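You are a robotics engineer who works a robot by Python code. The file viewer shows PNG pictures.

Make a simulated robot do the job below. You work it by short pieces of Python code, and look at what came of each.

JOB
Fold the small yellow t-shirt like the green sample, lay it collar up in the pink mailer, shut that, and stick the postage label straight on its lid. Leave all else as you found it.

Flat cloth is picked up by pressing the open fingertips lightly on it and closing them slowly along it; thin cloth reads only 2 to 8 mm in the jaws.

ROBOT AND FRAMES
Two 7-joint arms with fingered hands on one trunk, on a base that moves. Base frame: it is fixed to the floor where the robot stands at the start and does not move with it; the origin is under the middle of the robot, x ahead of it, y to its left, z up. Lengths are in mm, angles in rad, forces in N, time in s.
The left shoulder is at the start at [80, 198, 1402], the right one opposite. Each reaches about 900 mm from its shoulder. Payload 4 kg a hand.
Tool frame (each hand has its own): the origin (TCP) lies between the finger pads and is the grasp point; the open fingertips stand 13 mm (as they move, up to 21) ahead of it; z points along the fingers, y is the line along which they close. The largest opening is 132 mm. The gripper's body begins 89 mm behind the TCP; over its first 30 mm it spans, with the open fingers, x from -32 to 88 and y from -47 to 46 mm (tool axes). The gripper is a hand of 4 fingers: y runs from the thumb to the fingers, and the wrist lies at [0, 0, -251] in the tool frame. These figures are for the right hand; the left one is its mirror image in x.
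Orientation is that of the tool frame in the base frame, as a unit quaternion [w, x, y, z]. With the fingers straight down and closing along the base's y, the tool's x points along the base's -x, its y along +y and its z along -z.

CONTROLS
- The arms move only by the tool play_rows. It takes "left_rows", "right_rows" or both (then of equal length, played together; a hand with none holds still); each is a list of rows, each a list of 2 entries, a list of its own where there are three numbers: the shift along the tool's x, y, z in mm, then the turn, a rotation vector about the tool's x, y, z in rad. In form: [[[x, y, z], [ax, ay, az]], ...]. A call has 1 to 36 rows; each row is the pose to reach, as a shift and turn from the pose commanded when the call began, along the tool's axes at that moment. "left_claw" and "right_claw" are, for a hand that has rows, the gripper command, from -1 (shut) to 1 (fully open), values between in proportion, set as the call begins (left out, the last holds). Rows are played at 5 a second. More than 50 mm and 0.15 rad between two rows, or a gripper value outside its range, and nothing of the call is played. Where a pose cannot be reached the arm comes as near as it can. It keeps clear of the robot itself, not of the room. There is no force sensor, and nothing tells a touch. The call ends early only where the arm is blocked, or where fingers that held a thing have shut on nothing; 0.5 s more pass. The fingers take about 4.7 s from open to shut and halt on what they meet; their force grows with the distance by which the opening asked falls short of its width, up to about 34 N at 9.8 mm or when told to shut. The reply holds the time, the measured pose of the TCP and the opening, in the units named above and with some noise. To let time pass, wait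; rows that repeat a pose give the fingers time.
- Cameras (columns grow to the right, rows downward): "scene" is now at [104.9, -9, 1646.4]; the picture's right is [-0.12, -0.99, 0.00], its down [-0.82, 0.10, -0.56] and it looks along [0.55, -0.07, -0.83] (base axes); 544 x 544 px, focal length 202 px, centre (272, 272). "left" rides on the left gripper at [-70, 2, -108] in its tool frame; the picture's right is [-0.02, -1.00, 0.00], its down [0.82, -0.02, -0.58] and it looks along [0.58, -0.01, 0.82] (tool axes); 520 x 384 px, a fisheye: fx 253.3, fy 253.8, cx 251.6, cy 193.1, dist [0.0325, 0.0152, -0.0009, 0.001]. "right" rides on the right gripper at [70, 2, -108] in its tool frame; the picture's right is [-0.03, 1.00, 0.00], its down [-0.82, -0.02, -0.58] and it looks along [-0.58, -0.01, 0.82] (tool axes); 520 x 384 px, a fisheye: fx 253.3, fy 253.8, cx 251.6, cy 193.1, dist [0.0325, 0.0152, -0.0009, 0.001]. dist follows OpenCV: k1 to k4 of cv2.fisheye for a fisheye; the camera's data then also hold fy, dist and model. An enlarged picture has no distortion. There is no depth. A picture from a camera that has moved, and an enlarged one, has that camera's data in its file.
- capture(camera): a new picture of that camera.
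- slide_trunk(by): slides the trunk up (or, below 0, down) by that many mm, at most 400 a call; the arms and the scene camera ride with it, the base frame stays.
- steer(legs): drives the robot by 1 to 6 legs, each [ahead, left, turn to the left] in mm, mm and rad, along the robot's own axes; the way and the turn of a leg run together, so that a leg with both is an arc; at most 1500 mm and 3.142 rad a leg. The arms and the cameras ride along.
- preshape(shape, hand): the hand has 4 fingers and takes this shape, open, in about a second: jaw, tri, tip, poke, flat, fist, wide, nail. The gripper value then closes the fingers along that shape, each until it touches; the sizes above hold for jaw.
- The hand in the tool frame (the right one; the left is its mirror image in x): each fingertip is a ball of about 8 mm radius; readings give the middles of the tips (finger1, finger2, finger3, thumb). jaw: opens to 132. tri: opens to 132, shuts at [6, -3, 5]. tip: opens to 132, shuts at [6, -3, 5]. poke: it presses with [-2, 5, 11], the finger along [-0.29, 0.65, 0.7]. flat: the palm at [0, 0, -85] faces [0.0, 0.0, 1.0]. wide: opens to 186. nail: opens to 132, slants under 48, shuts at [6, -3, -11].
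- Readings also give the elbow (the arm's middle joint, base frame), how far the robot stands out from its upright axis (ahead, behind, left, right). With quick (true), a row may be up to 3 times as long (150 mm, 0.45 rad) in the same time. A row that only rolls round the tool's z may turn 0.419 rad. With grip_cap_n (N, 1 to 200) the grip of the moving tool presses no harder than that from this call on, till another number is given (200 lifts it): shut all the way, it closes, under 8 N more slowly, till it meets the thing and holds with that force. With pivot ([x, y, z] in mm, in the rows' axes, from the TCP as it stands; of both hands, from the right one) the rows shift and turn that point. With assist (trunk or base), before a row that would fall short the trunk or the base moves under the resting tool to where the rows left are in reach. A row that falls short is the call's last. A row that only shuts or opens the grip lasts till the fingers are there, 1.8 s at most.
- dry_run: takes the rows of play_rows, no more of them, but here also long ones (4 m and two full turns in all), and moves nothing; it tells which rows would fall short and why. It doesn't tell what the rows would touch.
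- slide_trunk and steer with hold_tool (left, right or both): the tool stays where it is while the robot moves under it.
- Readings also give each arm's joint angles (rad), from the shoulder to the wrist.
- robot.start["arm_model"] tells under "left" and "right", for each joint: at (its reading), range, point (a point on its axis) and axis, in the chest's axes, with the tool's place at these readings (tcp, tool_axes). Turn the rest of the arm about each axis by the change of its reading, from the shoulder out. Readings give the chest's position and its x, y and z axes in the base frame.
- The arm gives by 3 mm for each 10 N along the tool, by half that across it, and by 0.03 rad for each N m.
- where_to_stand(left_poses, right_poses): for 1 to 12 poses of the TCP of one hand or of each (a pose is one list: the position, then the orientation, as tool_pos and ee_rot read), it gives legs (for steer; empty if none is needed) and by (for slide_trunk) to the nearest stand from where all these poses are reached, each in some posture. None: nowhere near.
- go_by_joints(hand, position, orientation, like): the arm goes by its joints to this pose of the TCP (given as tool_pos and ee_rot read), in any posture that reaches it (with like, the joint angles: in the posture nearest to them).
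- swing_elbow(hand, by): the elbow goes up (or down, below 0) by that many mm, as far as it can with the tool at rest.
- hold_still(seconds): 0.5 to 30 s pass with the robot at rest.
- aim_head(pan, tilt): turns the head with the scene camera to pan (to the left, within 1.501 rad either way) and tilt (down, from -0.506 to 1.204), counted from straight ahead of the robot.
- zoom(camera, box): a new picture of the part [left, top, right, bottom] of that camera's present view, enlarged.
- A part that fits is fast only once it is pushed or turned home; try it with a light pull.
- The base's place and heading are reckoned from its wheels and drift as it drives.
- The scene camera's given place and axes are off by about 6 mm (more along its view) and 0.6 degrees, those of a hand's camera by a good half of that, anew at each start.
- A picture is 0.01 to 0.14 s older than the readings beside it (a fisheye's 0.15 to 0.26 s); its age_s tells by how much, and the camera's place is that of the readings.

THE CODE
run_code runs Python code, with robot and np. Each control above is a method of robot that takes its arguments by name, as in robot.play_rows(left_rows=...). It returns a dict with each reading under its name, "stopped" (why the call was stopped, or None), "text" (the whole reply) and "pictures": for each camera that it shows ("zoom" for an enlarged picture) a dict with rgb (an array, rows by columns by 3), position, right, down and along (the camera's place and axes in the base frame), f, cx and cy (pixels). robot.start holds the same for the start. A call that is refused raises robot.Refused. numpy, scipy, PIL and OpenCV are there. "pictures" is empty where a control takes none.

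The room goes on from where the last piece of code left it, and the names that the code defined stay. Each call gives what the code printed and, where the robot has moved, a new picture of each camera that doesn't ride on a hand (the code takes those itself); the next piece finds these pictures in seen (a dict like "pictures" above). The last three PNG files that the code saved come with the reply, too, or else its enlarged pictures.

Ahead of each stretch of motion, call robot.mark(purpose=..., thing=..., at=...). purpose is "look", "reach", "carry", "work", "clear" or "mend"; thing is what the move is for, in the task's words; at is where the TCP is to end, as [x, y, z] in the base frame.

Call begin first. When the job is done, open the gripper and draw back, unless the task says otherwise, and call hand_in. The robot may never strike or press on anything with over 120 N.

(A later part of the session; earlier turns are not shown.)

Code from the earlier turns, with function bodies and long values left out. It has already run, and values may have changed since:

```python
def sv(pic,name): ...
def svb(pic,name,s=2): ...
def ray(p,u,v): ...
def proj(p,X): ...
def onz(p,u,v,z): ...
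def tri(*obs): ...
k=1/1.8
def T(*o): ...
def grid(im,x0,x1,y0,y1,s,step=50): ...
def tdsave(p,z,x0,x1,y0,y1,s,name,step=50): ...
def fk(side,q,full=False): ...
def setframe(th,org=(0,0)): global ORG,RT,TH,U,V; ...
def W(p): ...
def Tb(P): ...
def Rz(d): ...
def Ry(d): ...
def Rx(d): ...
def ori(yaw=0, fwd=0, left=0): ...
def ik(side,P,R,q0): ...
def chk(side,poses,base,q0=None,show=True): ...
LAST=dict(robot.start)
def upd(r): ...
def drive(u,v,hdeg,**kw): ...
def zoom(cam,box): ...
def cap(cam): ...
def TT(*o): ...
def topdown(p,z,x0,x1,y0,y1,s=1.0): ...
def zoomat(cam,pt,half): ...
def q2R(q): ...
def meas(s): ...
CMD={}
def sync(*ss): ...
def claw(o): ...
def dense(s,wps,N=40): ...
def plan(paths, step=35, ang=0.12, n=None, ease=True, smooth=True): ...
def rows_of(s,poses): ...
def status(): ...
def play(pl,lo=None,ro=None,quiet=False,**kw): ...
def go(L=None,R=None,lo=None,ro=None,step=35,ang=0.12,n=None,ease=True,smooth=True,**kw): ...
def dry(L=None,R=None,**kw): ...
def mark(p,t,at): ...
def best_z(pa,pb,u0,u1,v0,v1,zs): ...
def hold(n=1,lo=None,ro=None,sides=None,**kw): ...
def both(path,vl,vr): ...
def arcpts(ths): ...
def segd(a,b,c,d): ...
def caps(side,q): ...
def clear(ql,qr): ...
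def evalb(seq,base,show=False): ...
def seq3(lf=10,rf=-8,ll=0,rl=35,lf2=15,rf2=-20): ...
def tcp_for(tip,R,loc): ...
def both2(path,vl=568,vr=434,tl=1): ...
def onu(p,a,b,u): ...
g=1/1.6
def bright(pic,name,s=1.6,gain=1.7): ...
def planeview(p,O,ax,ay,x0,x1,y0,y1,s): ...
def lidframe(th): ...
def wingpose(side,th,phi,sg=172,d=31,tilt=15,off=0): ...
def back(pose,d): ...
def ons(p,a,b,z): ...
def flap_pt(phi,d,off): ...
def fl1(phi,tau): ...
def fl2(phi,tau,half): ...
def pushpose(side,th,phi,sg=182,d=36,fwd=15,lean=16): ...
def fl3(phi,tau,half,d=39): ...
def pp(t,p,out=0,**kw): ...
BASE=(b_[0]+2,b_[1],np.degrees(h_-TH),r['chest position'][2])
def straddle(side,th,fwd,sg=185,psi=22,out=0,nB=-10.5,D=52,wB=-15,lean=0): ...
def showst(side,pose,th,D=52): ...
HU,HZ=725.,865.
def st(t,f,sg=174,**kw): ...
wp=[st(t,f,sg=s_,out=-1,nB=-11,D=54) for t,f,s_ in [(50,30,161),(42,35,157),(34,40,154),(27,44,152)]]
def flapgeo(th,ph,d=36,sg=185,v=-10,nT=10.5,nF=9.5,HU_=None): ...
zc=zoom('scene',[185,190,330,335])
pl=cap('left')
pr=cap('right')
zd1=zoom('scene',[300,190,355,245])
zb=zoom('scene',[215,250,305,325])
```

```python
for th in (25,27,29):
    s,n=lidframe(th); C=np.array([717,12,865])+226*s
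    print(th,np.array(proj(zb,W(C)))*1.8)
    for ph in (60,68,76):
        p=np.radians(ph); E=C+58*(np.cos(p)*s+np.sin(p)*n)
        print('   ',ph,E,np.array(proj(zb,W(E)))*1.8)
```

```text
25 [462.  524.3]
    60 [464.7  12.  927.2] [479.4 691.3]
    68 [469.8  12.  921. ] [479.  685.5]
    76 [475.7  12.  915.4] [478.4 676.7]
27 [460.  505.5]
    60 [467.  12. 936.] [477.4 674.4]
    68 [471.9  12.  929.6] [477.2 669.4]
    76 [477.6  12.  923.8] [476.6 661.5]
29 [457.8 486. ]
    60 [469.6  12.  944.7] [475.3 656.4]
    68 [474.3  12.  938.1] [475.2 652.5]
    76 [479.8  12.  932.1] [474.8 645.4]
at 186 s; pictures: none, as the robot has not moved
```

```python
HU=717.0
VP=-35
P0,o0,fw0,_=flapgeo(27.5,68,v=VP); print(P0[0],o0,fw0)
Rr=ori(90,10,0)
s,n=lidframe(27.5); T0=np.array([HU,VP,HZ])+s*185-n*10.5
OP=76
Pw=(tcp_for(T0,Rr,[0,-(OP+16)/2,5]),Rr); print('wedge',Pw[0],'finger',Pw[0]+Rr@np.array([0,(OP+16)/2,5]))
c=CMD['right']; print(c[0])
pr0=meas('right')
pathR=[(np.array([562,-143,965.]),ori(110,40,0)),(np.array([540,-125,1005.]),ori(102,28,0)),(np.array([515,-65,1000.]),ori(92,14,0)),(Pw[0]+[0,0,14],Rr),Pw]
Lnow=wp[-1][0]
evalb([(Lnow,p) for p in pathR],BASE,True)
pathL=[(np.array([568,167,968.]),ori(66,40,0)),(np.array([610,160,1000.]),ori(50,34,0)),(np.array([700,120,965.]),ori(18,25,0)),(np.array([760,92,905.]),ori(0,20,0)),(np.array([758,88,866.]),ori(0,20,0)),(np.array([752,88,863.]),ori(0,20,0))]
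evalb([(p,Pw) for p in pathL],BASE,True)
evalb([(pathL[-1],flapgeo(t,p_,v=VP)[0]) for t,p_ in [(24,85),(21,100),(18,110),(13,106),(9,100)]],BASE,True)
```

```text
[519.9 -35.  961.4] 59.045531946527646 4.998118189232627
wedge [511.6 -35.  956.7] finger [467.1 -35.  943.8]
[ 566.9 -136.3  934.7]
[570.4 161.3 934.7] [ 562. -143.  965.] err 0 0 clear 201 -0.17 -0.63 0.82 1.59 2.67 1.20 -0.51 | -0.16 -0.66 0.94 1.60 2.63 1.41 -0.59
[570.4 161.3 934.7] [ 540. -125. 1005.] err 0 0 clear 192 -0.17 -0.63 0.82 1.59 2.67 1.20 -0.51 | -0.21 -0.65 1.18 1.50 2.44 1.89 -0.63
[570.4 161.3 934.7] [ 515.  -65. 1000.] err 0 0 clear 139 -0.17 -0.63 0.82 1.59 2.67 1.20 -0.51 | -0.36 -0.51 1.30 1.24 2.25 2.25 -0.52
[570.4 161.3 934.7] [511.6 -35.  970.7] err 0 0 clear 108 -0.17 -0.63 0.82 1.59 2.67 1.20 -0.51 | -0.42 -0.41 1.22 1.15 2.26 2.25 -0.41
[570.4 161.3 934.7] [511.6 -35.  956.7] err 0 0 clear 106 -0.17 -0.63 0.82 1.59 2.67 1.20 -0.51 | -0.42 -0.40 1.17 1.15 2.29 2.20 -0.38
[568. 167. 968.] [511.6 -35.  956.7] err 0 0 clear 102 -0.14 -0.64 0.94 1.60 2.63 1.43 -0.68 | -0.42 -0.42 1.20 1.13 2.30 2.19 -0.37
[ 610.  160. 1000.] [511.6 -35.  956.7] err 0 0 clear 91 -0.14 -0.45 1.08 1.37 2.55 1.69 -1.08 | -0.42 -0.42 1.20 1.13 2.30 2.19 -0.37
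[700. 120. 965.] [511.6 -35.  956.7] err 0 0 clear 80 -0.18 0.08 0.88 0.87 2.55 1.68 -1.58 | -0.42 -0.42 1.20 1.13 2.30 2.19 -0.37
[760.  92. 905.] [511.6 -35.  956.7] err 0 0 clear 63 -0.20 0.59 0.44 0.50 2.66 1.42 -1.75 | -0.42 -0.42 1.20 1.13 2.30 2.19 -0.37
[758.  88. 866.] [511.6 -35.  956.7] err 0 0 clear 60 -0.21 0.67 0.30 0.45 2.71 1.27 -1.68 | -0.42 -0.42 1.20 1.13 2.30 2.19 -0.37
[752.  88. 863.] [511.6 -35.  956.7] err 0 0 clear 62 -0.21 0.63 0.33 0.47 2.70 1.28 -1.68 | -0.42 -0.42 1.20 1.13 2.30 2.19 -0.37
[752.  88. 863.] [517.1 -35.  944.7] err 0 0 clear 61 -0.21 0.64 0.27 0.54 2.69 1.31 -1.69 | -0.45 -0.45 1.10 1.27 2.34 2.03 -0.26
[752.  88. 863.] [516.7 -35.  931.3] err 0 0 clear 65 -0.21 0.64 0.27 0.54 2.69 1.31 -1.69 | -0.50 -0.55 0.99 1.42 2.39 1.76 -0.07
[752.  88. 863.] [516.3 -35.  919.5] err 0 0 clear 75 -0.21 0.64 0.27 0.54 2.69 1.31 -1.69 | -0.55 -0.60 0.90 1.50 2.39 1.54 0.09
[752.  88. 863.] [511.1 -35.  902.1] err 0 0 clear 86 -0.21 0.64 0.27 0.54 2.69 1.31 -1.69 | -0.58 -0.62 0.84 1.52 2.38 1.41 0.21
[752.  88. 863.] [507.3 -35.  888.2] err 0 0 clear 94 -0.21 0.64 0.27 0.54 2.69 1.31 -1.69 | -0.59 -0.62 0.80 1.51 2.38 1.34 0.27
at 186 s; pictures: none, as the robot has not moved
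```

```python
Rr=ori(90,7,0); OP=70
s,n=lidframe(27); T0=np.array([HU,VP,HZ])+s*185-n*10.5
Pw=(tcp_for(T0,Rr,[0,-(OP+16)/2,5]),Rr)
pathR=[(np.array([562,-143,965.]),ori(110,40,0)),(np.array([540,-125,1008.]),ori(102,28,0)),(np.array([516,-62,1003.]),ori(92,12,0)),(Pw[0]+[0,0,14],Rr),Pw]
mark('reach','mailer front flap',Pw[0])
go(R=pathR,ro=OP)
status()
zb=zoom('scene',[215,250,305,325]); bright(zb,'b.png',1.6,1.4)
pl=cap('left'); pr=cap('right')
bright(pl,'l.png',1.8,1.2); bright(pr,'r.png',1.8,1.2)
```

```text
STOPPED stopped in row 7 (right hand): the arm was blocked; the commanded pose is now the measured one
left at [571.5 169.9 935.9] d [1.  8.6 1.2] ang 4.8 open 37.8 tips [[-18.2, 26.3, 5.3], [18.1, 22.5, 5.2], [18.0, -26.3, 5.0], [-17.5, -26.2, 4.9]] q [-0.096, -0.627, 0.815, 1.587, 2.801, 1.164, -0.686]
right at [ 523.5 -103.9 1006.6] d [  9.9 -68.9  48.5] ang 14.9 open 71.8 tips [[18.2, 44.3, 6.0], [-18.4, 40.8, 4.5], [-17.8, -44.7, 4.3], [19.0, -43.6, 5.2]] q [-0.283, -0.546, 1.264, 1.335, 2.238, 2.189, -0.695]
Traceback (most recent call last):
  File "code96", line 6, in <module>
    go(R=pathR,ro=OP)
    ~~^^^^^^^^^^^^^^^
  File "code11", line 55, in go
    return play(plan(paths,step,ang,n,ease,smooth),lo,ro,**kw)
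  File "code11", line 48, in play
    print('STOPPED',r['stopped']); status(); sync(*pl.keys()); raise RuntimeError('stopped')
                                                               ^^^^^^^^^^^^^^^^^^^^^^^^^^^^^
RuntimeError: stopped
at 188 s; pictures: scene
```

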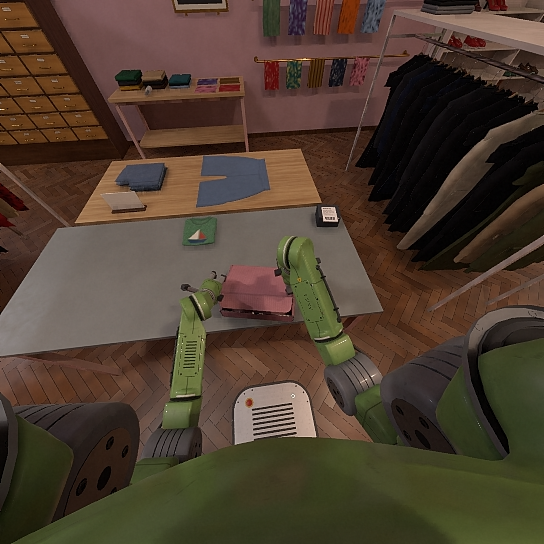

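```python
print(LAST['text'])
zb=zoom('scene',[205,240,315,335]); bright(zb,'b.png',1.6,1.4)
pl=cap('left'); pr=cap('right')
bright(pl,'l.png',1.8,1.2); bright(pr,'r.png',1.8,1.2)
```

```text
clock: 0.0
left_tool_pos: [343.8, 180.3, 972.2]
left_ee_rot: [0.0, 0.0, 1.0, 0.0]
left_opening: 132.0
left_shape: jaw
left_fingertips: [[-18.1, 74.5, 5.1], [17.9, 73.8, 5.7], [18.2, -74.4, 5.2], [-17.1, -74.1, 5.5]]
left_joint angles: [-0.065, -0.941, 1.34, 1.491, 2.215, 2.423, -2.431]
left_elbow: [43.0, 200.0, 1162.0]
right_tool_pos: [352.6, -163.4, 1055.7]
right_ee_rot: [0.0, 0.0, 1.0, 0.0]
right_opening: 132.0
right_shape: jaw
right_fingertips: [[18.4, 73.7, 5.2], [-17.5, 74.0, 5.2], [-17.6, -73.4, 4.7], [17.6, -75.0, 4.9]]
right_joint angles: [-0.126, -0.991, 1.623, 1.429, 1.85, 2.857, 0.405]
right_elbow: [68.0, -199.0, 1196.0]
trunk travel left (down, up): [-811.0, 29.0]
robot x, y, heading: [2.5, -2.5, -0.005]
stands out: [440.0, 280.0, 280.0, 280.0]
chest position: [1.0, 0.0, 1401.9]
chest axes: [[1.0, 0.0, -0.0007], [0.0, 1.0, 0.0], [0.0007, 0.0, 1.0]]
head pan, tilt: [-0.122, 0.977]
at 188 s; pictures: b.png, l.png, r.png
```

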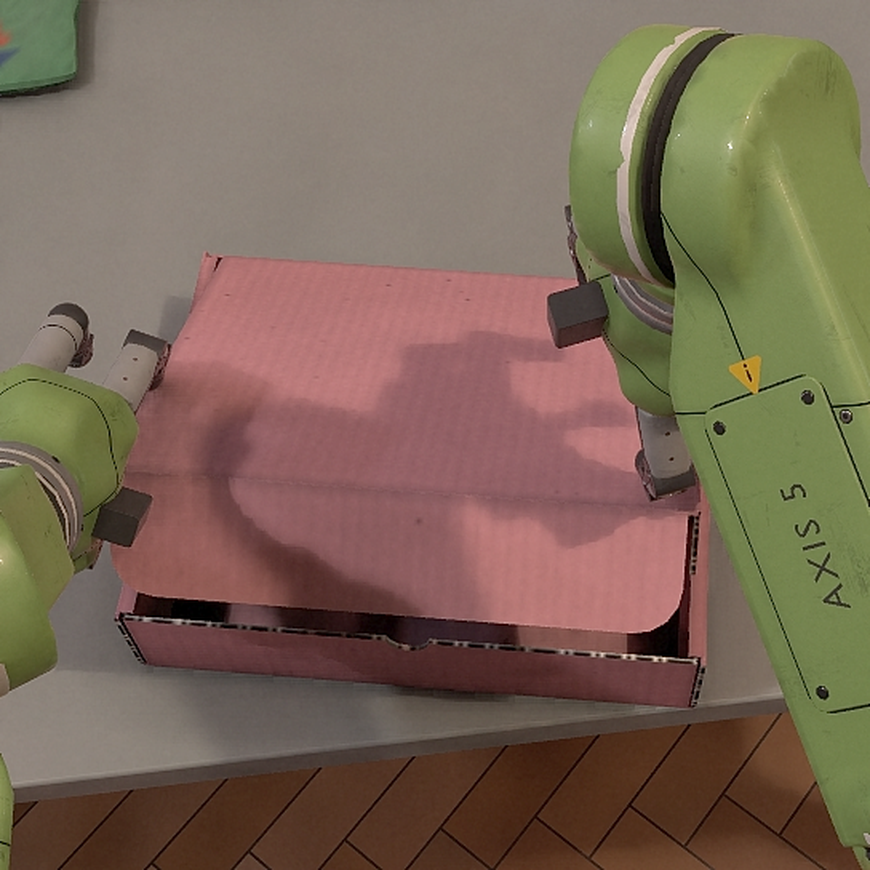

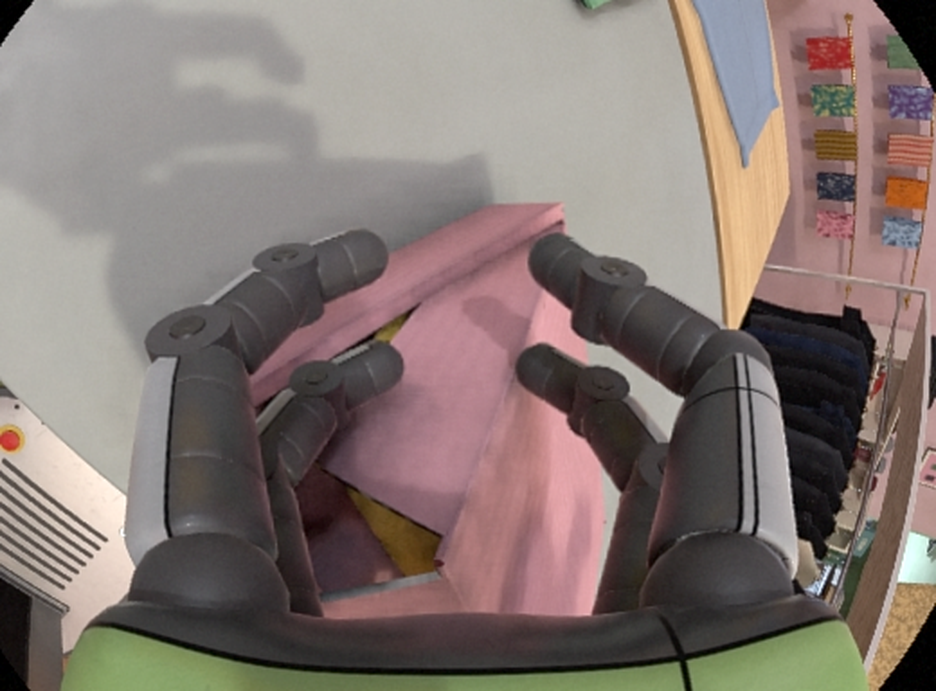

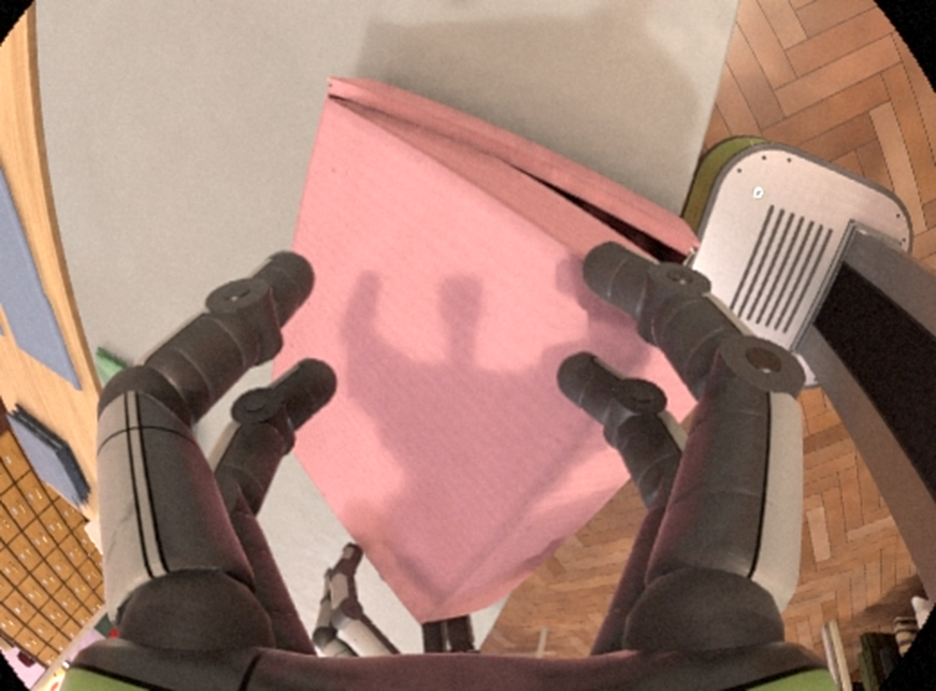

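```python
FL=ons(zb,118*g,615*g,866); FR=ons(zb,705*g,659*g,866); RL=ons(zb,204*g,254*g,866)
print('FL',FL,'FR',FR,'RL',RL, 'len',np.linalg.norm(FL-FR),np.linalg.norm(FL-RL))
print('bottom',ons(zb,142*g,663*g,802),ons(zb,697*g,706*g,802))
d=FL-FR; print('yaw front',np.degrees(np.arctan2(-d[0],d[1]))); d=RL-FL; print('yaw side',np.degrees(np.arctan2(d[1],d[0])))
print('hinge L',ons(pl,563/1.8,222/1.8,865),'hinge R',ons(pr,329/1.8,97/1.8,865),'FR by hand',ons(pr,698/1.8,247/1.8,865))
def tipsw(side):
    p,R=meas(side); return [p+R@np.array(t) for t in LAST[side+'_fingertips']]
for sd in('left','right'): print(sd,np.array(tipsw(sd)))
print('crease L',TT((pl,440/1.8,567/1.8),(pr,427/1.8,622/1.8)))
print('crease R', [ons(zb,698*g,513*g,z) for z in (965,975,985)])
print(CMD['left'][0],CMD['right'][0])
```

```text
FL [494.5 170.8 866. ] FR [ 434.3 -121.3  866. ] RL [717.5 124.9 866. ] len 298.22505859781916 227.66787680865693
bottom [494.2 171.4 802. ] [ 433.2 -122.7  802. ]
yaw front -11.64032357971755
yaw side -11.619142738321816
hinge L [714.6 118.5 865. ] hinge R [ 654.9 -153.2  865. ] FR by hand [ 430.  -112.2  865. ]
left [[565.  197.4 920.1]
 [554.9 163.1 912.7]
 [585.2 142.  944.5]
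 [597.2 174.  954.2]]
right [[ 486.4 -129.5  989.3]
 [ 484.   -92.8  988.3]
 [ 564.2  -79.1 1014.3]
 [ 568.8 -115.6 1016.6]]
crease L (array([519.2, 158.1, 972.3]), [1.5, 1.5])
crease R [array([ 466.6, -115. ,  965. ]), array([ 461.8, -113.2,  975. ]), array([ 456.9, -111.4,  985. ])]
[570.4 161.3 934.7] [ 523.5 -103.9 1006.6]
at 188 s; pictures: none, as the robot has not moved
```

```python
r=robot.dry_run(left_rows=[[[0,0,0],[0,0,0]]],right_rows=[[[0,0,0],[0,0,0]]]); print(r['text'])
print('meas left tips base',[W(t).round(0) for t in tipsw('left')])
print('meas right tips base',[W(t).round(0) for t in tipsw('right')])
```

```text
every row is in reach
left fingertips at the last pose, as now bent (base frame): [[596.0, 60.0, 920.0], [577.0, 30.0, 911.0], [603.0, 2.0, 944.0], [623.0, 31.0, 954.0]]
right fingertips at the last pose, as now bent (base frame): [[443.0, -240.0, 989.0], [447.0, -204.0, 986.0], [530.0, -210.0, 1013.0], [527.0, -247.0, 1017.0]]
meas left tips base [array([596.,  58., 920.]), array([578.,  28., 913.]), array([602.,  -0., 944.]), array([621.,  28., 954.])]
meas right tips base [array([ 442., -241.,  989.]), array([ 448., -204.,  988.]), array([ 530., -210., 1014.]), array([ 525., -247., 1017.])]
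at 188 s; pictures: scene
```

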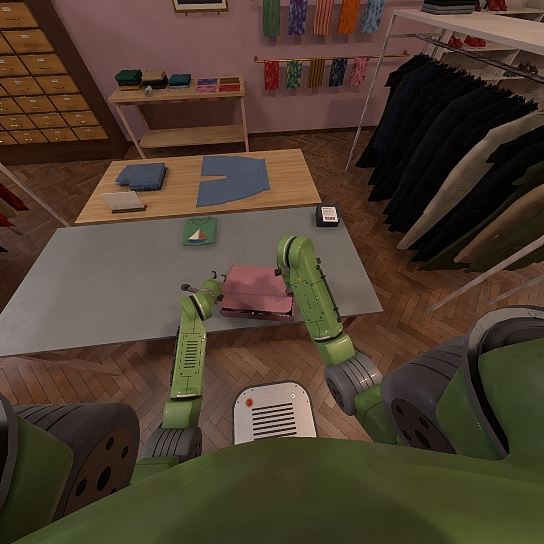

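```python
sync('left'); CMD['left']=(CMD['left'][0]+np.array([0,2.,0]),CMD['left'][1])
def B2T(box,p):   # box frame (origin hinge centre on the floor, u ahead) -> table
    return np.array([box[0],box[1],0])+Rz(box[2])@np.array(p,float)
def T2B(box,p): return Rz(-box[2])@(np.array(p,float)-[box[0],box[1],0])
def rectd(p,o,a,b,la,lb):
    q=p-o; x=np.clip(q@a,0,la); y=np.clip(q@b,0,lb); return np.linalg.norm(q-x*a-y*b)
def boxd(p,box,th,ph):
    p=T2B(box,p); s,n=lidframe(th); w=np.array([0,1.,0]); H=np.array([0,-138,865.]); C=H+226*s
    f=np.cos(np.radians(ph))*s+np.sin(np.radians(ph))*n
    d={'lid':rectd(p,H,s,w,226,276),'flap':rectd(p,C,f,w,58,276),'wingR':rectd(p,H+s*40,s,n,180,54),'wingL':rectd(p,H+276*w+s*40,s,n,180,54)}
    q=np.abs(p-[-111.5,0,833.5])-[114,149,31.5]; d['body']=np.linalg.norm(np.maximum(q,0))+min(q.max(),0)+1.5
    k_=min(d,key=d.get); return d[k_]-1.5,k_
def handpts(pose,op):
    P,R=pose; h=op/2+8; out=[]
    kn=np.array([min(h+36,72+0.1*h),-52]); dj=np.array([h+0.5*(kn[0]-h)+2,-16 if op<100 else -20])
    for sx in(-18,18):
        for sy in(-1,1):
            for nm,(y,z),r_ in [('tip',(h,5),8),('dl',(np.array([h,5])+dj)/2,8.5),('dj',dj,11),('ml',(dj+kn)/2,10),('kn',kn,13)]:
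                out.append((P+R@np.array([sx,sy*y,z]),r_,'%s%+d%+d'%(nm,sx,sy)))
    return out
def pathclear(poses,op,box,th,ph):
    for P in poses:
        best=min(((boxd(p,box,th,ph)[0]-r_,boxd(p,box,th,ph)[1],nm) for p,r_,nm in handpts(P,op)))
        print(np.round(P[0]),'%.1f %s %s'%best)
BOX=(685.3,-19.0,-11.8)
def inbox(box,pose): return (B2T(box,pose[0]),Rz(box[2])@pose[1])
VP=-62
Rr=ori(90,7,0); OP=70
s,n=lidframe(27); T0=np.array([0,VP,HZ])+s*185-n*10.5
PwB=(tcp_for(T0,Rr,[0,-(OP+16)/2,5]),Rr); Pw=inbox(BOX,PwB); print(Pw[0])
pathR=[(np.array([500,-72,1010.]),ori(88,12,0)),(Pw[0]+[1,-2,32],Pw[1]),Pw]
pp=plan({'right':pathR})
pathclear(pp['right'],70,BOX,28.5,68)
evalb([(CMD['left'],p) for p in pathR],BASE,True)
```

```text
[473.6 -38.1 958.1]
[ 518.  -96. 1009.] 9.9 lid tip-18+1
[ 508.  -82. 1010.] 12.7 lid tip-18+1
[ 495.  -66. 1009.] 18.6 lid tip+18+1
[478. -45. 998.] 26.4 flap tip+18+1
[474. -39. 978.] 14.2 lid tip-18-1
[474. -38. 958.] -3.8 lid tip+18-1
[571.5 171.9 935.9] [ 500.  -72. 1010.] err 0 0 clear 165 -0.08 -0.64 0.82 1.60 2.81 1.16 -0.70 | -0.35 -0.54 1.31 1.29 2.18 2.38 -0.55
[571.5 171.9 935.9] [474.6 -40.1 990.1] err 0 0 clear 127 -0.08 -0.64 0.82 1.60 2.81 1.16 -0.70 | -0.45 -0.50 1.28 1.23 2.10 2.47 -0.34
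[571.5 171.9 935.9] [473.6 -38.1 958.1] err 0 0 clear 120 -0.08 -0.64 0.82 1.60 2.81 1.16 -0.70 | -0.46 -0.47 1.17 1.26 2.18 2.36 -0.25
at 188 s; pictures: none, as the robot has not moved
```

```python
print(LAST['clock']); status()
zb=zoom('scene',[205,240,315,335]); bright(zb,'b.png',1.4,1.4)
print(Pw[0],BOX,CMD['right'][0],CMD['left'][0])
```

```text
188.3
left at [571.5 169.9 935.9] d [ 0. -2.  0.] ang 0.0 open 37.8 tips [[-18.2, 26.3, 5.3], [18.1, 22.5, 5.2], [18.0, -26.3, 5.0], [-17.5, -26.2, 4.9]] q [-0.096, -0.627, 0.815, 1.587, 2.801, 1.164, -0.686]
right at [ 523.5 -103.9 1006.6] d [0. 0. 0.] ang 0.0 open 71.8 tips [[18.2, 44.3, 6.0], [-18.4, 40.8, 4.5], [-17.8, -44.7, 4.3], [19.0, -43.6, 5.2]] q [-0.283, -0.546, 1.264, 1.335, 2.238, 2.189, -0.695]
[473.6 -38.1 958.1] (685.3, -19.0, -11.8) [ 523.5 -103.9 1006.6] [571.5 171.9 935.9]
at 188 s; pictures: b.png
```

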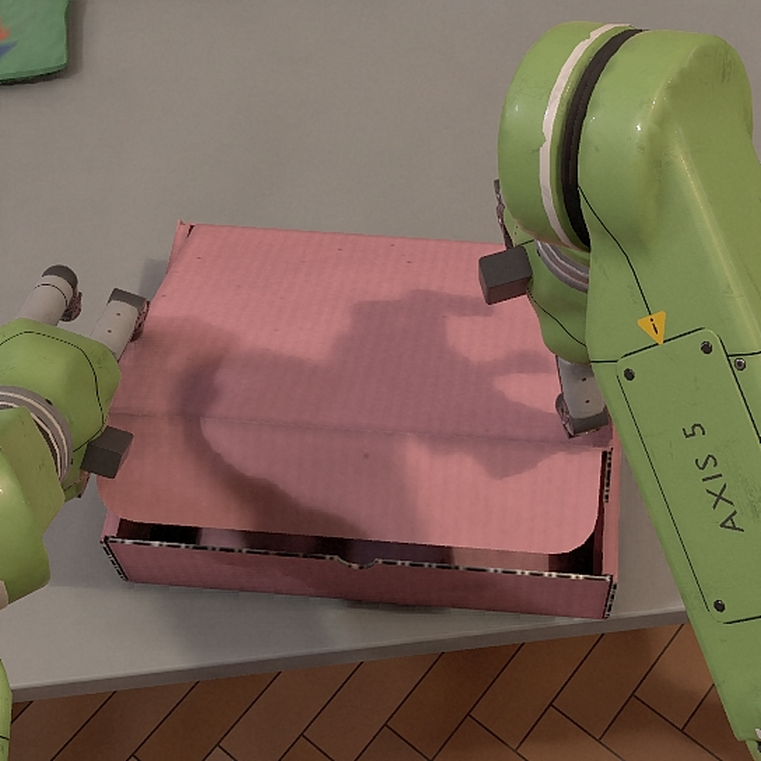

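```python
mark('mend','mailer lid and front flap',Pw[0])
go(R=pathR,ro=70,n=8)
zb=zoom('scene',[205,240,315,335]); bright(zb,'b.png',1.4,1.4)
pl=cap('left'); pr=cap('right')
bright(pl,'l.png',1.8,1.2); bright(pr,'r.png',1.8,1.2)
```

```text
t 190.3 rows 8
left at [571.9 171.4 935.6] d [ 0.4 -0.5 -0.3] ang 0.8 open 38.3 tips [[-18.2, 26.3, 5.3], [17.4, 25.7, 5.0], [18.1, -26.5, 4.4], [-17.5, -26.2, 4.9]] q [-0.101, -0.625, 0.815, 1.585, 2.784, 1.166, -0.665]
right at [475.3 -37.  958.5] d [1.8 1.1 0.4] ang 0.6 open 69.4 tips [[18.0, 41.9, 4.5], [-18.2, 42.5, 4.8], [-17.9, -43.3, 4.7], [19.3, -43.3, 4.9]] q [-0.445, -0.445, 1.148, 1.26, 2.176, 2.37, -0.255]
at 190 s; pictures: scene, b.png, l.png, r.png
```

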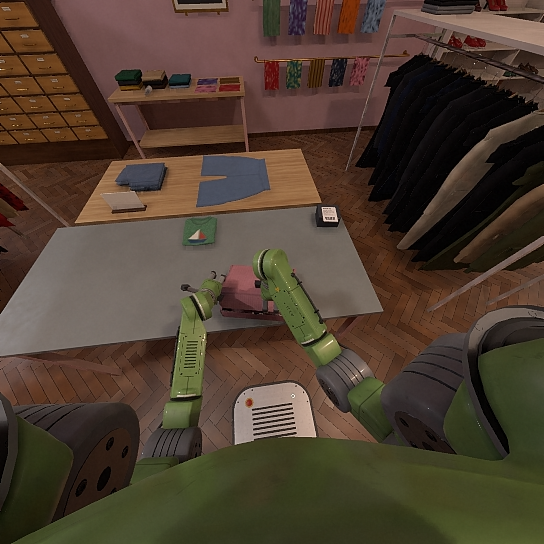

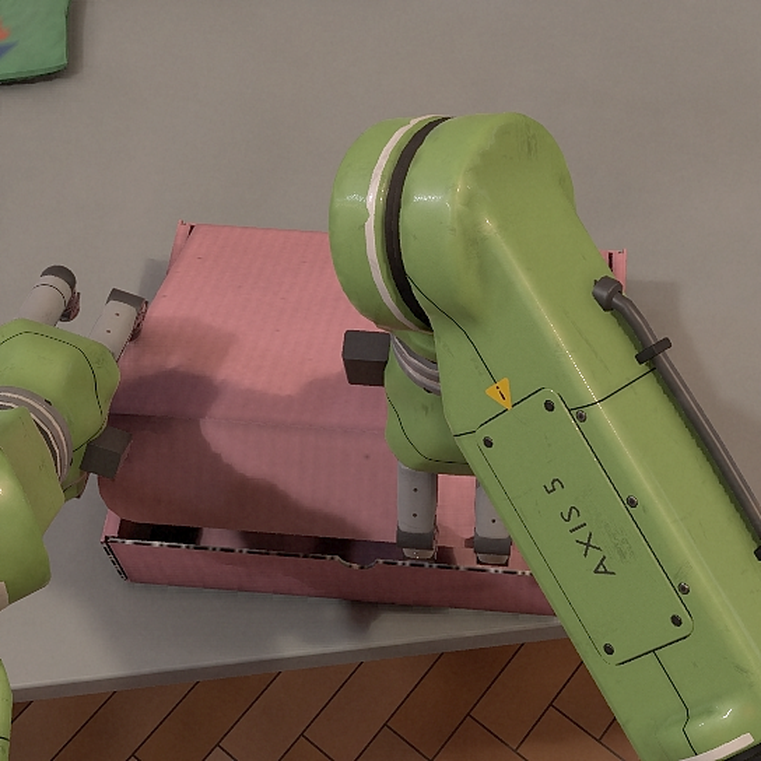

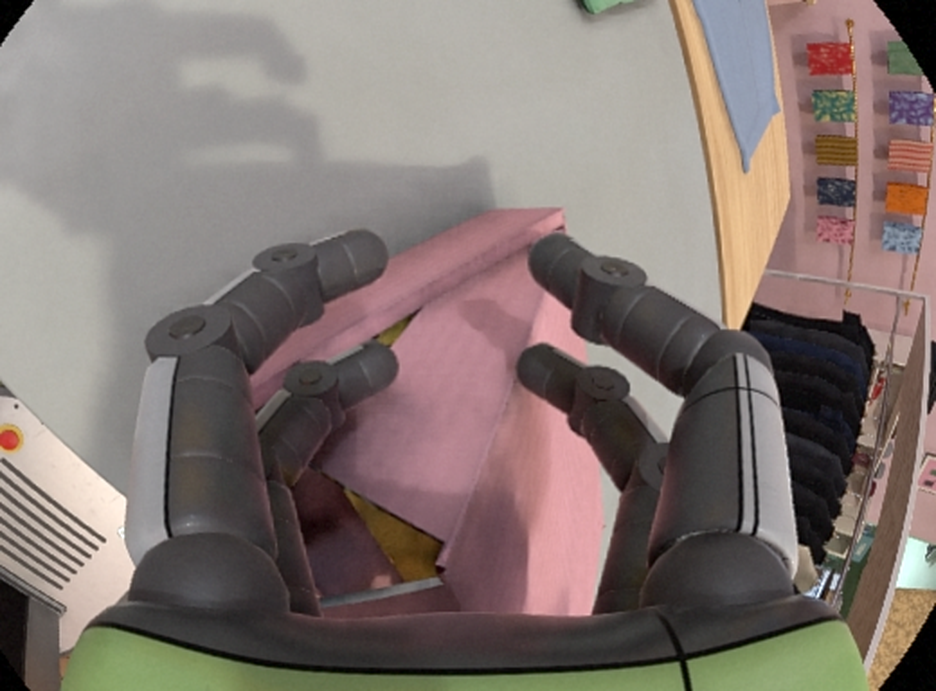

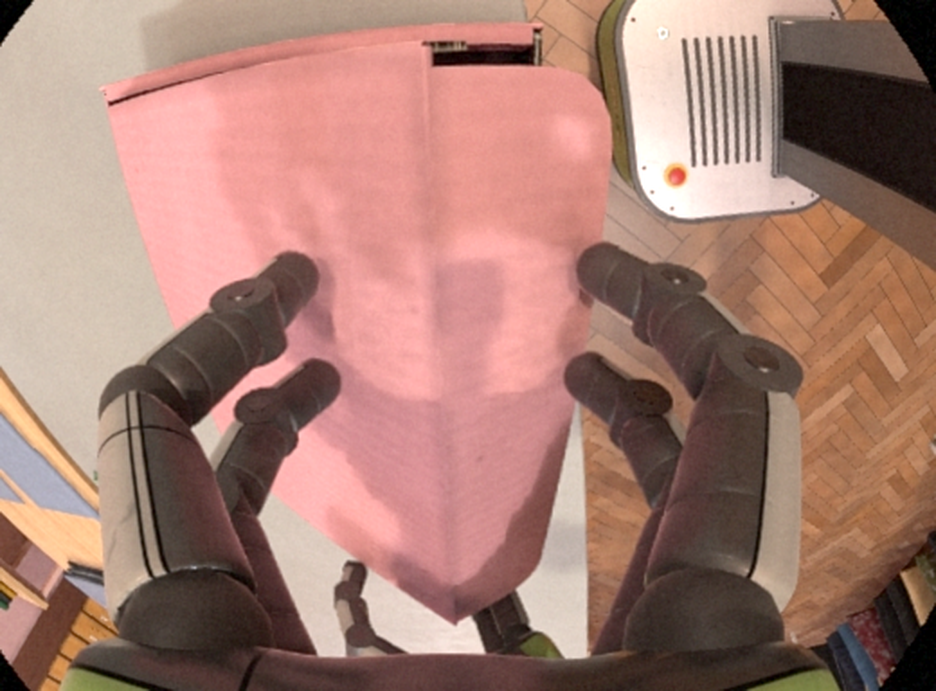

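```python
PV=np.array([585,142,0.])
def boxat(a):
    c=PV+Rz(a)@(np.array([BOX[0],BOX[1],0])-PV); return (c[0],c[1],BOX[2]+a)
def fgB(th,ph,d=36,sg=185): 
    P,o,fw,E=flapgeo(th,ph,d=d,sg=sg,v=VP,HU_=0.); return P,o,fw
seqR=[]
for a,th,ph,d_ in [(0.5,26.5,74,44),(3.5,25.5,82,40),(7.5,25,85,39),(11.8,25,85,39)]:
    P,o,fw=fgB(th,ph,d_); seqR.append(inbox(boxat(a),P)); print(boxat(a),seqR[-1][0],o,fw)
p0,R0=CMD['left']
seqL=[(p0+[0,20,10],R0),(np.array([600,195,1000.]),ori(52,36,0)),(np.array([690,140,990.]),ori(22,28,0)),(np.array([752,55,920.]),ori(0,24,0))]
pp=plan({'left':seqL,'right':seqR}); print(len(pp['left']))
pathclear(pp['left'][:5],50,BOX,27,70)
pathclear(pp['left'][5:],130,boxat(11.8),25,85)
evalb(list(zip(seqL,seqR)),BASE,True)
BF=boxat(11.8)
Lb=(np.array([752,45,863.]),ori(0,24,0))
pathclear([Lb],132,BF,25,85)
evalb([(Lb,inbox(BF,fgB(t,p_)[0])) for t,p_ in [(25,85),(21,100),(18,110),(13,106),(9,100)]],BASE,True)
```

```text
(np.float64(686.7011530985745), np.float64(-18.118598102844658), -11.3) [477.4 -39.5 953.3] 63.962732541385805 12.366234526510786
(np.float64(694.9417351468252), np.float64(-12.576534030574408), -8.3) [488.5 -45.1 949. ] 58.25272211037171 15.576121948588867
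(np.float64(705.4566365432214), np.float64(-4.530845601512283), -4.300000000000001) [502.  -51.4 946.9] 56.49659041761521 17.014811998627994
(np.float64(716.1042634393252), np.float64(4.913304409100249), 0.0) [516.8 -57.1 946.9] 56.49659041761521 17.014811998627994
13
[571. 187. 942.] 15.8 wingL tip+18-1
[574. 193. 958.] 29.9 wingL tip+18-1
[587. 195. 988.] 40.8 lid tip+18+1
[ 603.  195. 1000.] 53.2 lid tip+18+1
[621. 190. 999.] 59.4 lid tip+18+1
[640. 179. 998.] 80.0 wingL tip+18+1
[661. 164. 995.] 78.3 lid tip+18+1
[680. 148. 992.] 77.0 wingL tip+18+1
[698. 132. 987.] 75.7 wingL tip+18+1
[715. 113. 974.] 67.4 wingL tip+18+1
[731.  90. 953.] 54.3 lid tip+18+1
[744.  69. 933.] 44.1 lid tip+18+1
[752.  55. 920.] 38.7 lid tip+18+1
[571.5 191.9 945.9] [477.4 -39.5 953.3] err 0 0 clear 133 -0.01 -0.57 0.69 1.72 2.84 1.25 -0.81 | -0.49 -0.50 1.09 1.37 2.20 2.25 -0.17
[ 600.  195. 1000.] [488.5 -45.1 949. ] err 0 0 clear 129 -0.04 -0.44 0.93 1.56 2.60 1.69 -1.14 | -0.48 -0.50 1.05 1.40 2.24 2.15 -0.17
[690. 140. 990.] [502.  -51.4 946.9] err 0 0 clear 111 -0.15 0.02 0.85 1.09 2.52 1.77 -1.59 | -0.44 -0.49 1.03 1.40 2.29 2.08 -0.23
[752.  55. 920.] [516.8 -57.1 946.9] err 0 0 clear 64 -0.28 0.50 0.46 0.67 2.60 1.46 -1.69 | -0.39 -0.46 1.03 1.37 2.34 2.05 -0.33
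[752.  45. 863.] 1.6 body dj+18+1
[752.  45. 863.] [517.6 -57.1 948.2] err 0 0 clear 57 -0.30 0.62 0.27 0.56 2.66 1.23 -1.56 | -0.38 -0.44 1.05 1.33 2.33 2.09 -0.36
[752.  45. 863.] [515.8 -57.1 931.3] err 0 0 clear 59 -0.30 0.62 0.27 0.56 2.66 1.23 -1.56 | -0.44 -0.55 0.93 1.51 2.41 1.77 -0.14
[752.  45. 863.] [515.4 -57.1 919.5] err 0 0 clear 67 -0.30 0.62 0.27 0.56 2.66 1.23 -1.56 | -0.48 -0.60 0.84 1.59 2.42 1.54 0.03
[752.  45. 863.] [510.2 -57.1 902.1] err 0 0 clear 77 -0.30 0.62 0.27 0.56 2.66 1.23 -1.56 | -0.51 -0.63 0.77 1.60 2.42 1.40 0.14
[752.  45. 863.] [506.4 -57.1 888.2] err 0 0 clear 85 -0.30 0.62 0.27 0.56 2.66 1.23 -1.56 | -0.52 -0.63 0.73 1.60 2.42 1.33 0.20
at 190 s; pictures: none, as the robot has not moved
```

```python
seqL[0]=(p0+[0,18,10],ori(66,42,0))
mark('mend','mailer (turn it back square)',seqR[-1][0])
pp=plan({'left':seqL},n=13); pq=plan({'right':seqR},n=13)
play({'left':pp['left'],'right':pq['right']},lo=132,ro=56)
zb=zoom('scene',[205,240,315,335]); bright(zb,'b.png',1.4,1.4)
pl=cap('left'); pr=cap('right')
bright(pl,'l.png',1.8,1.2); bright(pr,'r.png',1.8,1.2)
```

```text
t 194.1 rows 13
left at [755.   57.5 920.2] d [3.  2.5 0.2] ang 1.1 open 131.8 tips [[-19.0, 73.7, 5.3], [17.9, 74.9, 4.1], [17.9, -74.1, 4.9], [-17.7, -74.3, 4.8]] q [-0.281, 0.511, 0.545, 0.524, 2.613, 1.395, -1.641]
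right at [518.1 -56.9 946.7] d [ 1.3  0.1 -0.2] ang 0.5 open 55.9 tips [[18.1, 35.9, 5.3], [-17.9, 36.3, 6.2], [-17.2, -35.0, 4.9], [18.7, -36.4, 4.9]] q [-0.384, -0.438, 1.019, 1.367, 2.334, 2.059, -0.332]
at 194 s; pictures: scene, b.png, l.png, r.png
```

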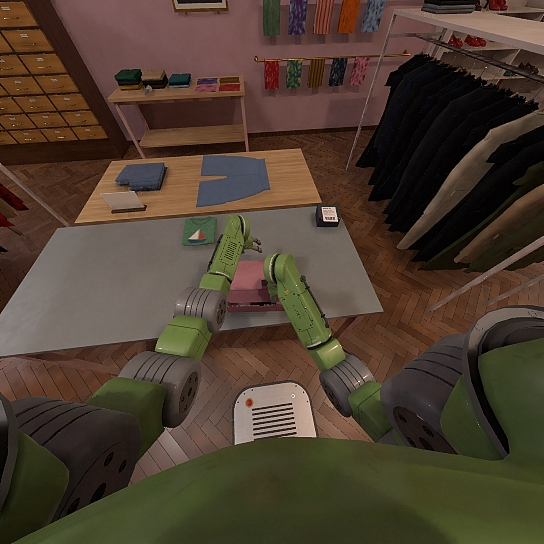

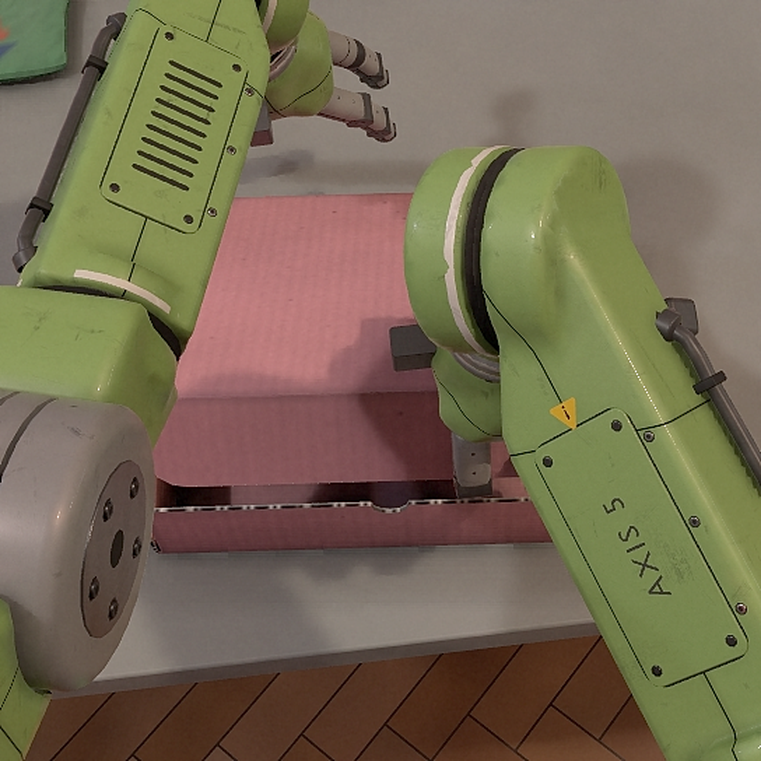

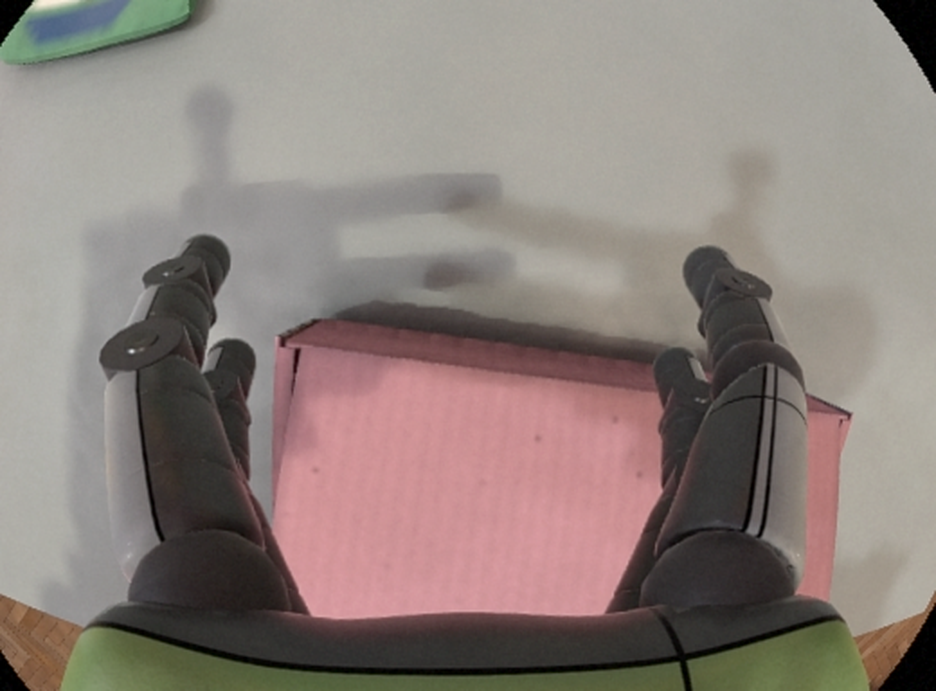

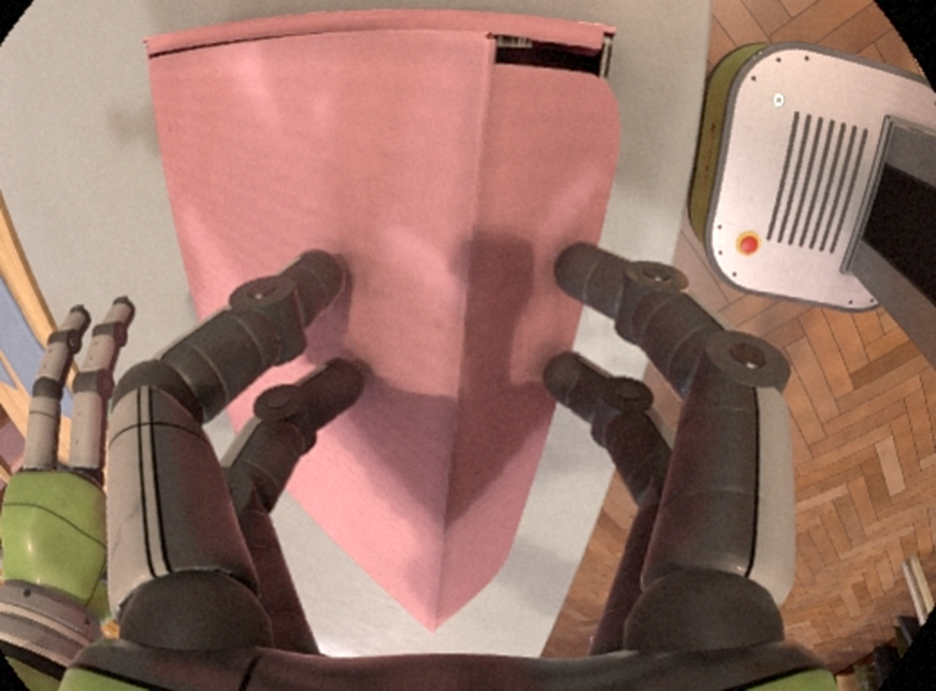

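```python
g4=1/1.4
print('L cam rear corners',ons(pl,276*k,340*k,865),ons(pl,852*k,415*k,865),'hinge',ons(pl,298*k,347*k,865),ons(pl,842*k,418*k,865),'bottom',ons(pl,318*k,319*k,802))
print('R cam RR',ons(pr,146*k,41*k,865),'FR',ons(pr,614*k,30*k,865))
print('scene front',ons(zb,155*g4,511*g4,866),ons(zb,390*g4,503*g4,866),ons(zb,525*g4,500*g4,866),'hinge',ons(zb,236*g4,197*g4,866),ons(zb,412*g4,193*g4,866))
print('crease R end', TT((pr,490*k,36*k),(pr,490*k,36*k)) if False else '')
def fitview(pic,box,th,ph,sc):
    s,n=lidframe(th); C=np.array([0,0,865.])+226*s; f=np.cos(np.radians(ph))*s+np.sin(np.radians(ph))*n
    return [np.round(proj(pic,W(B2T(box,q)))*sc) for q in (C+[0,138,0],C+[0,-138,0],C+58*f+[0,110,0],C+58*f+[0,-110,0])]
```

```text
L cam rear corners [739.  131.9 865. ] [ 709.1 -167.7  865. ] hinge [736.4 122.  865. ] [ 707.5 -159.4  865. ] bottom [739.3 131.3 802. ]
R cam RR [ 711.2 -163.8  865. ] FR [ 479.  -140.6  865. ]
scene front [508.6 140.7 866. ] [496.6   3.1 866. ] [488.7 -76.3 866. ] hinge [734.4  85.6 866. ] [722.9 -33.5 866. ]
crease R end
at 194 s; pictures: none, as the robot has not moved
```

```python
BOX=(722.3,-18.0,-5.8)
print('seen crease L(435,631) R(490,36); flap edge ~ (510,560),(620,125)')
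for th in (24,25,26):
    for ph in (78,85,92): print(th,ph,fitview(pr,BOX,th,ph,1.8),fitview(zb,BOX,th,ph,1.4)[::2])
for fw in (24,28,32):
  for vr in (35,60):
    for du in np.arange(26,45,0.5):
        Lb=inbox(BOX,(np.array([du,vr,863.]),ori(0,fw,0)))
        dm=min(boxd(p,BOX,25,85)[0]-r_ for p,r_,nm in handpts(Lb,132))
        if dm>0: break
    print(fw,vr,du); evalb([(Lb,inbox(BOX,fgB(21,100)[0]))],BASE,True)
```

```text
seen crease L(435,631) R(490,36); flap edge ~ (510,560),(620,125)
24 78 [array([437., 623.]), array([498.,  22.]), array([519., 552.]), array([635., 151.])] [array([125., 404.]), array([186., 497.])]
24 85 [array([437., 623.]), array([498.,  22.]), array([511., 544.]), array([615., 145.])] [array([125., 404.]), array([188., 490.])]
24 92 [array([437., 623.]), array([498.,  22.]), array([501., 537.]), array([594., 139.])] [array([125., 404.]), array([190., 482.])]
25 78 [array([433., 628.]), array([485.,  20.]), array([516., 557.]), array([634., 153.])] [array([124., 398.]), array([184., 492.])]
25 85 [array([433., 628.]), array([485.,  20.]), array([508., 549.]), array([613., 147.])] [array([124., 398.]), array([187., 486.])]
25 92 [array([433., 628.]), array([485.,  20.]), array([499., 542.]), array([592., 141.])] [array([124., 398.]), array([188., 478.])]
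26 78 [array([428., 632.]), array([471.,  18.]), array([513., 563.]), array([632., 155.])] [array([123., 392.]), array([183., 488.])]
26 85 [array([428., 632.]), array([471.,  18.]), array([505., 555.]), array([610., 149.])] [array([123., 392.]), array([186., 481.])]
26 92 [array([428., 632.]), array([471.,  18.]), array([496., 547.]), array([589., 142.])] [array([123., 392.]), array([187., 474.])]
24 35 33.5
[759.2  13.4 863. ] [516.8 -59.4 931.3] err 0 0 clear 40 -0.33 0.74 0.23 0.39 2.72 1.12 -1.59 | -0.46 -0.52 0.91 1.51 2.34 1.81 -0.04
24 60 33.5
[761.7  38.3 863. ] [516.8 -59.4 931.3] err 0 0 clear 56 -0.29 0.68 0.28 0.41 2.74 1.14 -1.65 | -0.46 -0.52 0.91 1.51 2.34 1.81 -0.04
28 35 36.5
[762.2  13.1 863. ] [516.8 -59.4 931.3] err 0 0 clear 39 -0.33 0.64 0.30 0.45 2.71 1.07 -1.56 | -0.46 -0.52 0.91 1.51 2.34 1.81 -0.04
28 60 36.5
[764.7  38.  863. ] [516.8 -59.4 931.3] err 0 0 clear 55 -0.29 0.59 0.34 0.47 2.74 1.08 -1.62 | -0.46 -0.52 0.91 1.51 2.34 1.81 -0.04
32 35 38.0
[763.6  13.  863. ] [516.8 -59.4 931.3] err 0 0 clear 40 -0.34 0.55 0.34 0.51 2.70 1.01 -1.52 | -0.46 -0.52 0.91 1.51 2.34 1.81 -0.04
32 60 38.0
[766.2  37.9 863. ] [516.8 -59.4 931.3] err 0 0 clear 56 -0.30 0.51 0.38 0.53 2.73 1.02 -1.59 | -0.46 -0.52 0.91 1.51 2.34 1.81 -0.04
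at 194 s; pictures: none, as the robot has not moved
```

```python
Lb=inbox(BOX,(np.array([35.,52,863.]),ori(0,25,0)))
mark('reach','mailer back wall (steady it)',Lb[0])
go(L=[(Lb[0]+[6,8,25],Lb[1]),(Lb[0]+[3,0,4],Lb[1]),Lb],n=5)
seq=[inbox(BOX,fgB(t,p_,d_)[0]) for t,p_,d_ in [(23,95,37),(21,104,36),(18.5,113,35)]]
print(fgB(18.5,113,35)[1:])
mark('work','mailer front flap (tuck it in)',seq[-1][0])
go(R=seq,ro=44,n=6)
zb=zoom('scene',[205,240,315,335]); bright(zb,'b.png',1.4,1.4)
pl=cap('left'); pr=cap('right')
bright(pl,'l.png',1.8,1.2); bright(pr,'r.png',1.8,1.2)
```

```text
t 196.5 rows 5
left at [765.1  32.3 863.6] d [2.7 2.1 0.6] ang 0.6 open 131.8 tips [[-19.0, 73.7, 5.3], [17.9, 74.9, 4.1], [17.9, -74.1, 4.9], [-17.7, -74.3, 4.8]] q [-0.3, 0.731, 0.237, 0.394, 2.733, 1.094, -1.607]
right at [518.1 -56.9 946.6] d [ 1.3  0.1 -0.3] ang 0.5 open 56.2 tips [[18.1, 35.9, 5.3], [-17.9, 36.3, 6.2], [-17.2, -35.0, 4.9], [18.7, -36.4, 4.9]] q [-0.384, -0.438, 1.019, 1.368, 2.335, 2.058, -0.33]
(np.float64(42.7936805234745), np.float64(33.657875761478735))
t 198.2 rows 6
left at [764.7  32.1 864. ] d [2.4 1.9 1. ] ang 0.5 open 131.8 tips [[-19.0, 73.7, 5.3], [17.9, 74.9, 4.1], [17.9, -74.1, 4.9], [-17.7, -74.3, 4.8]] q [-0.3, 0.733, 0.236, 0.393, 2.733, 1.094, -1.607]
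right at [518.3 -59.  921.7] d [0.5 0.6 0.2] ang 0.6 open 43.5 tips [[17.9, 27.9, 4.0], [-18.2, 27.6, 5.2], [-17.8, -26.8, 5.7], [18.2, -28.7, 3.8]] q [-0.503, -0.546, 0.81, 1.576, 2.33, 1.616, 0.122]
at 198 s; pictures: scene, b.png, l.png, r.png
```

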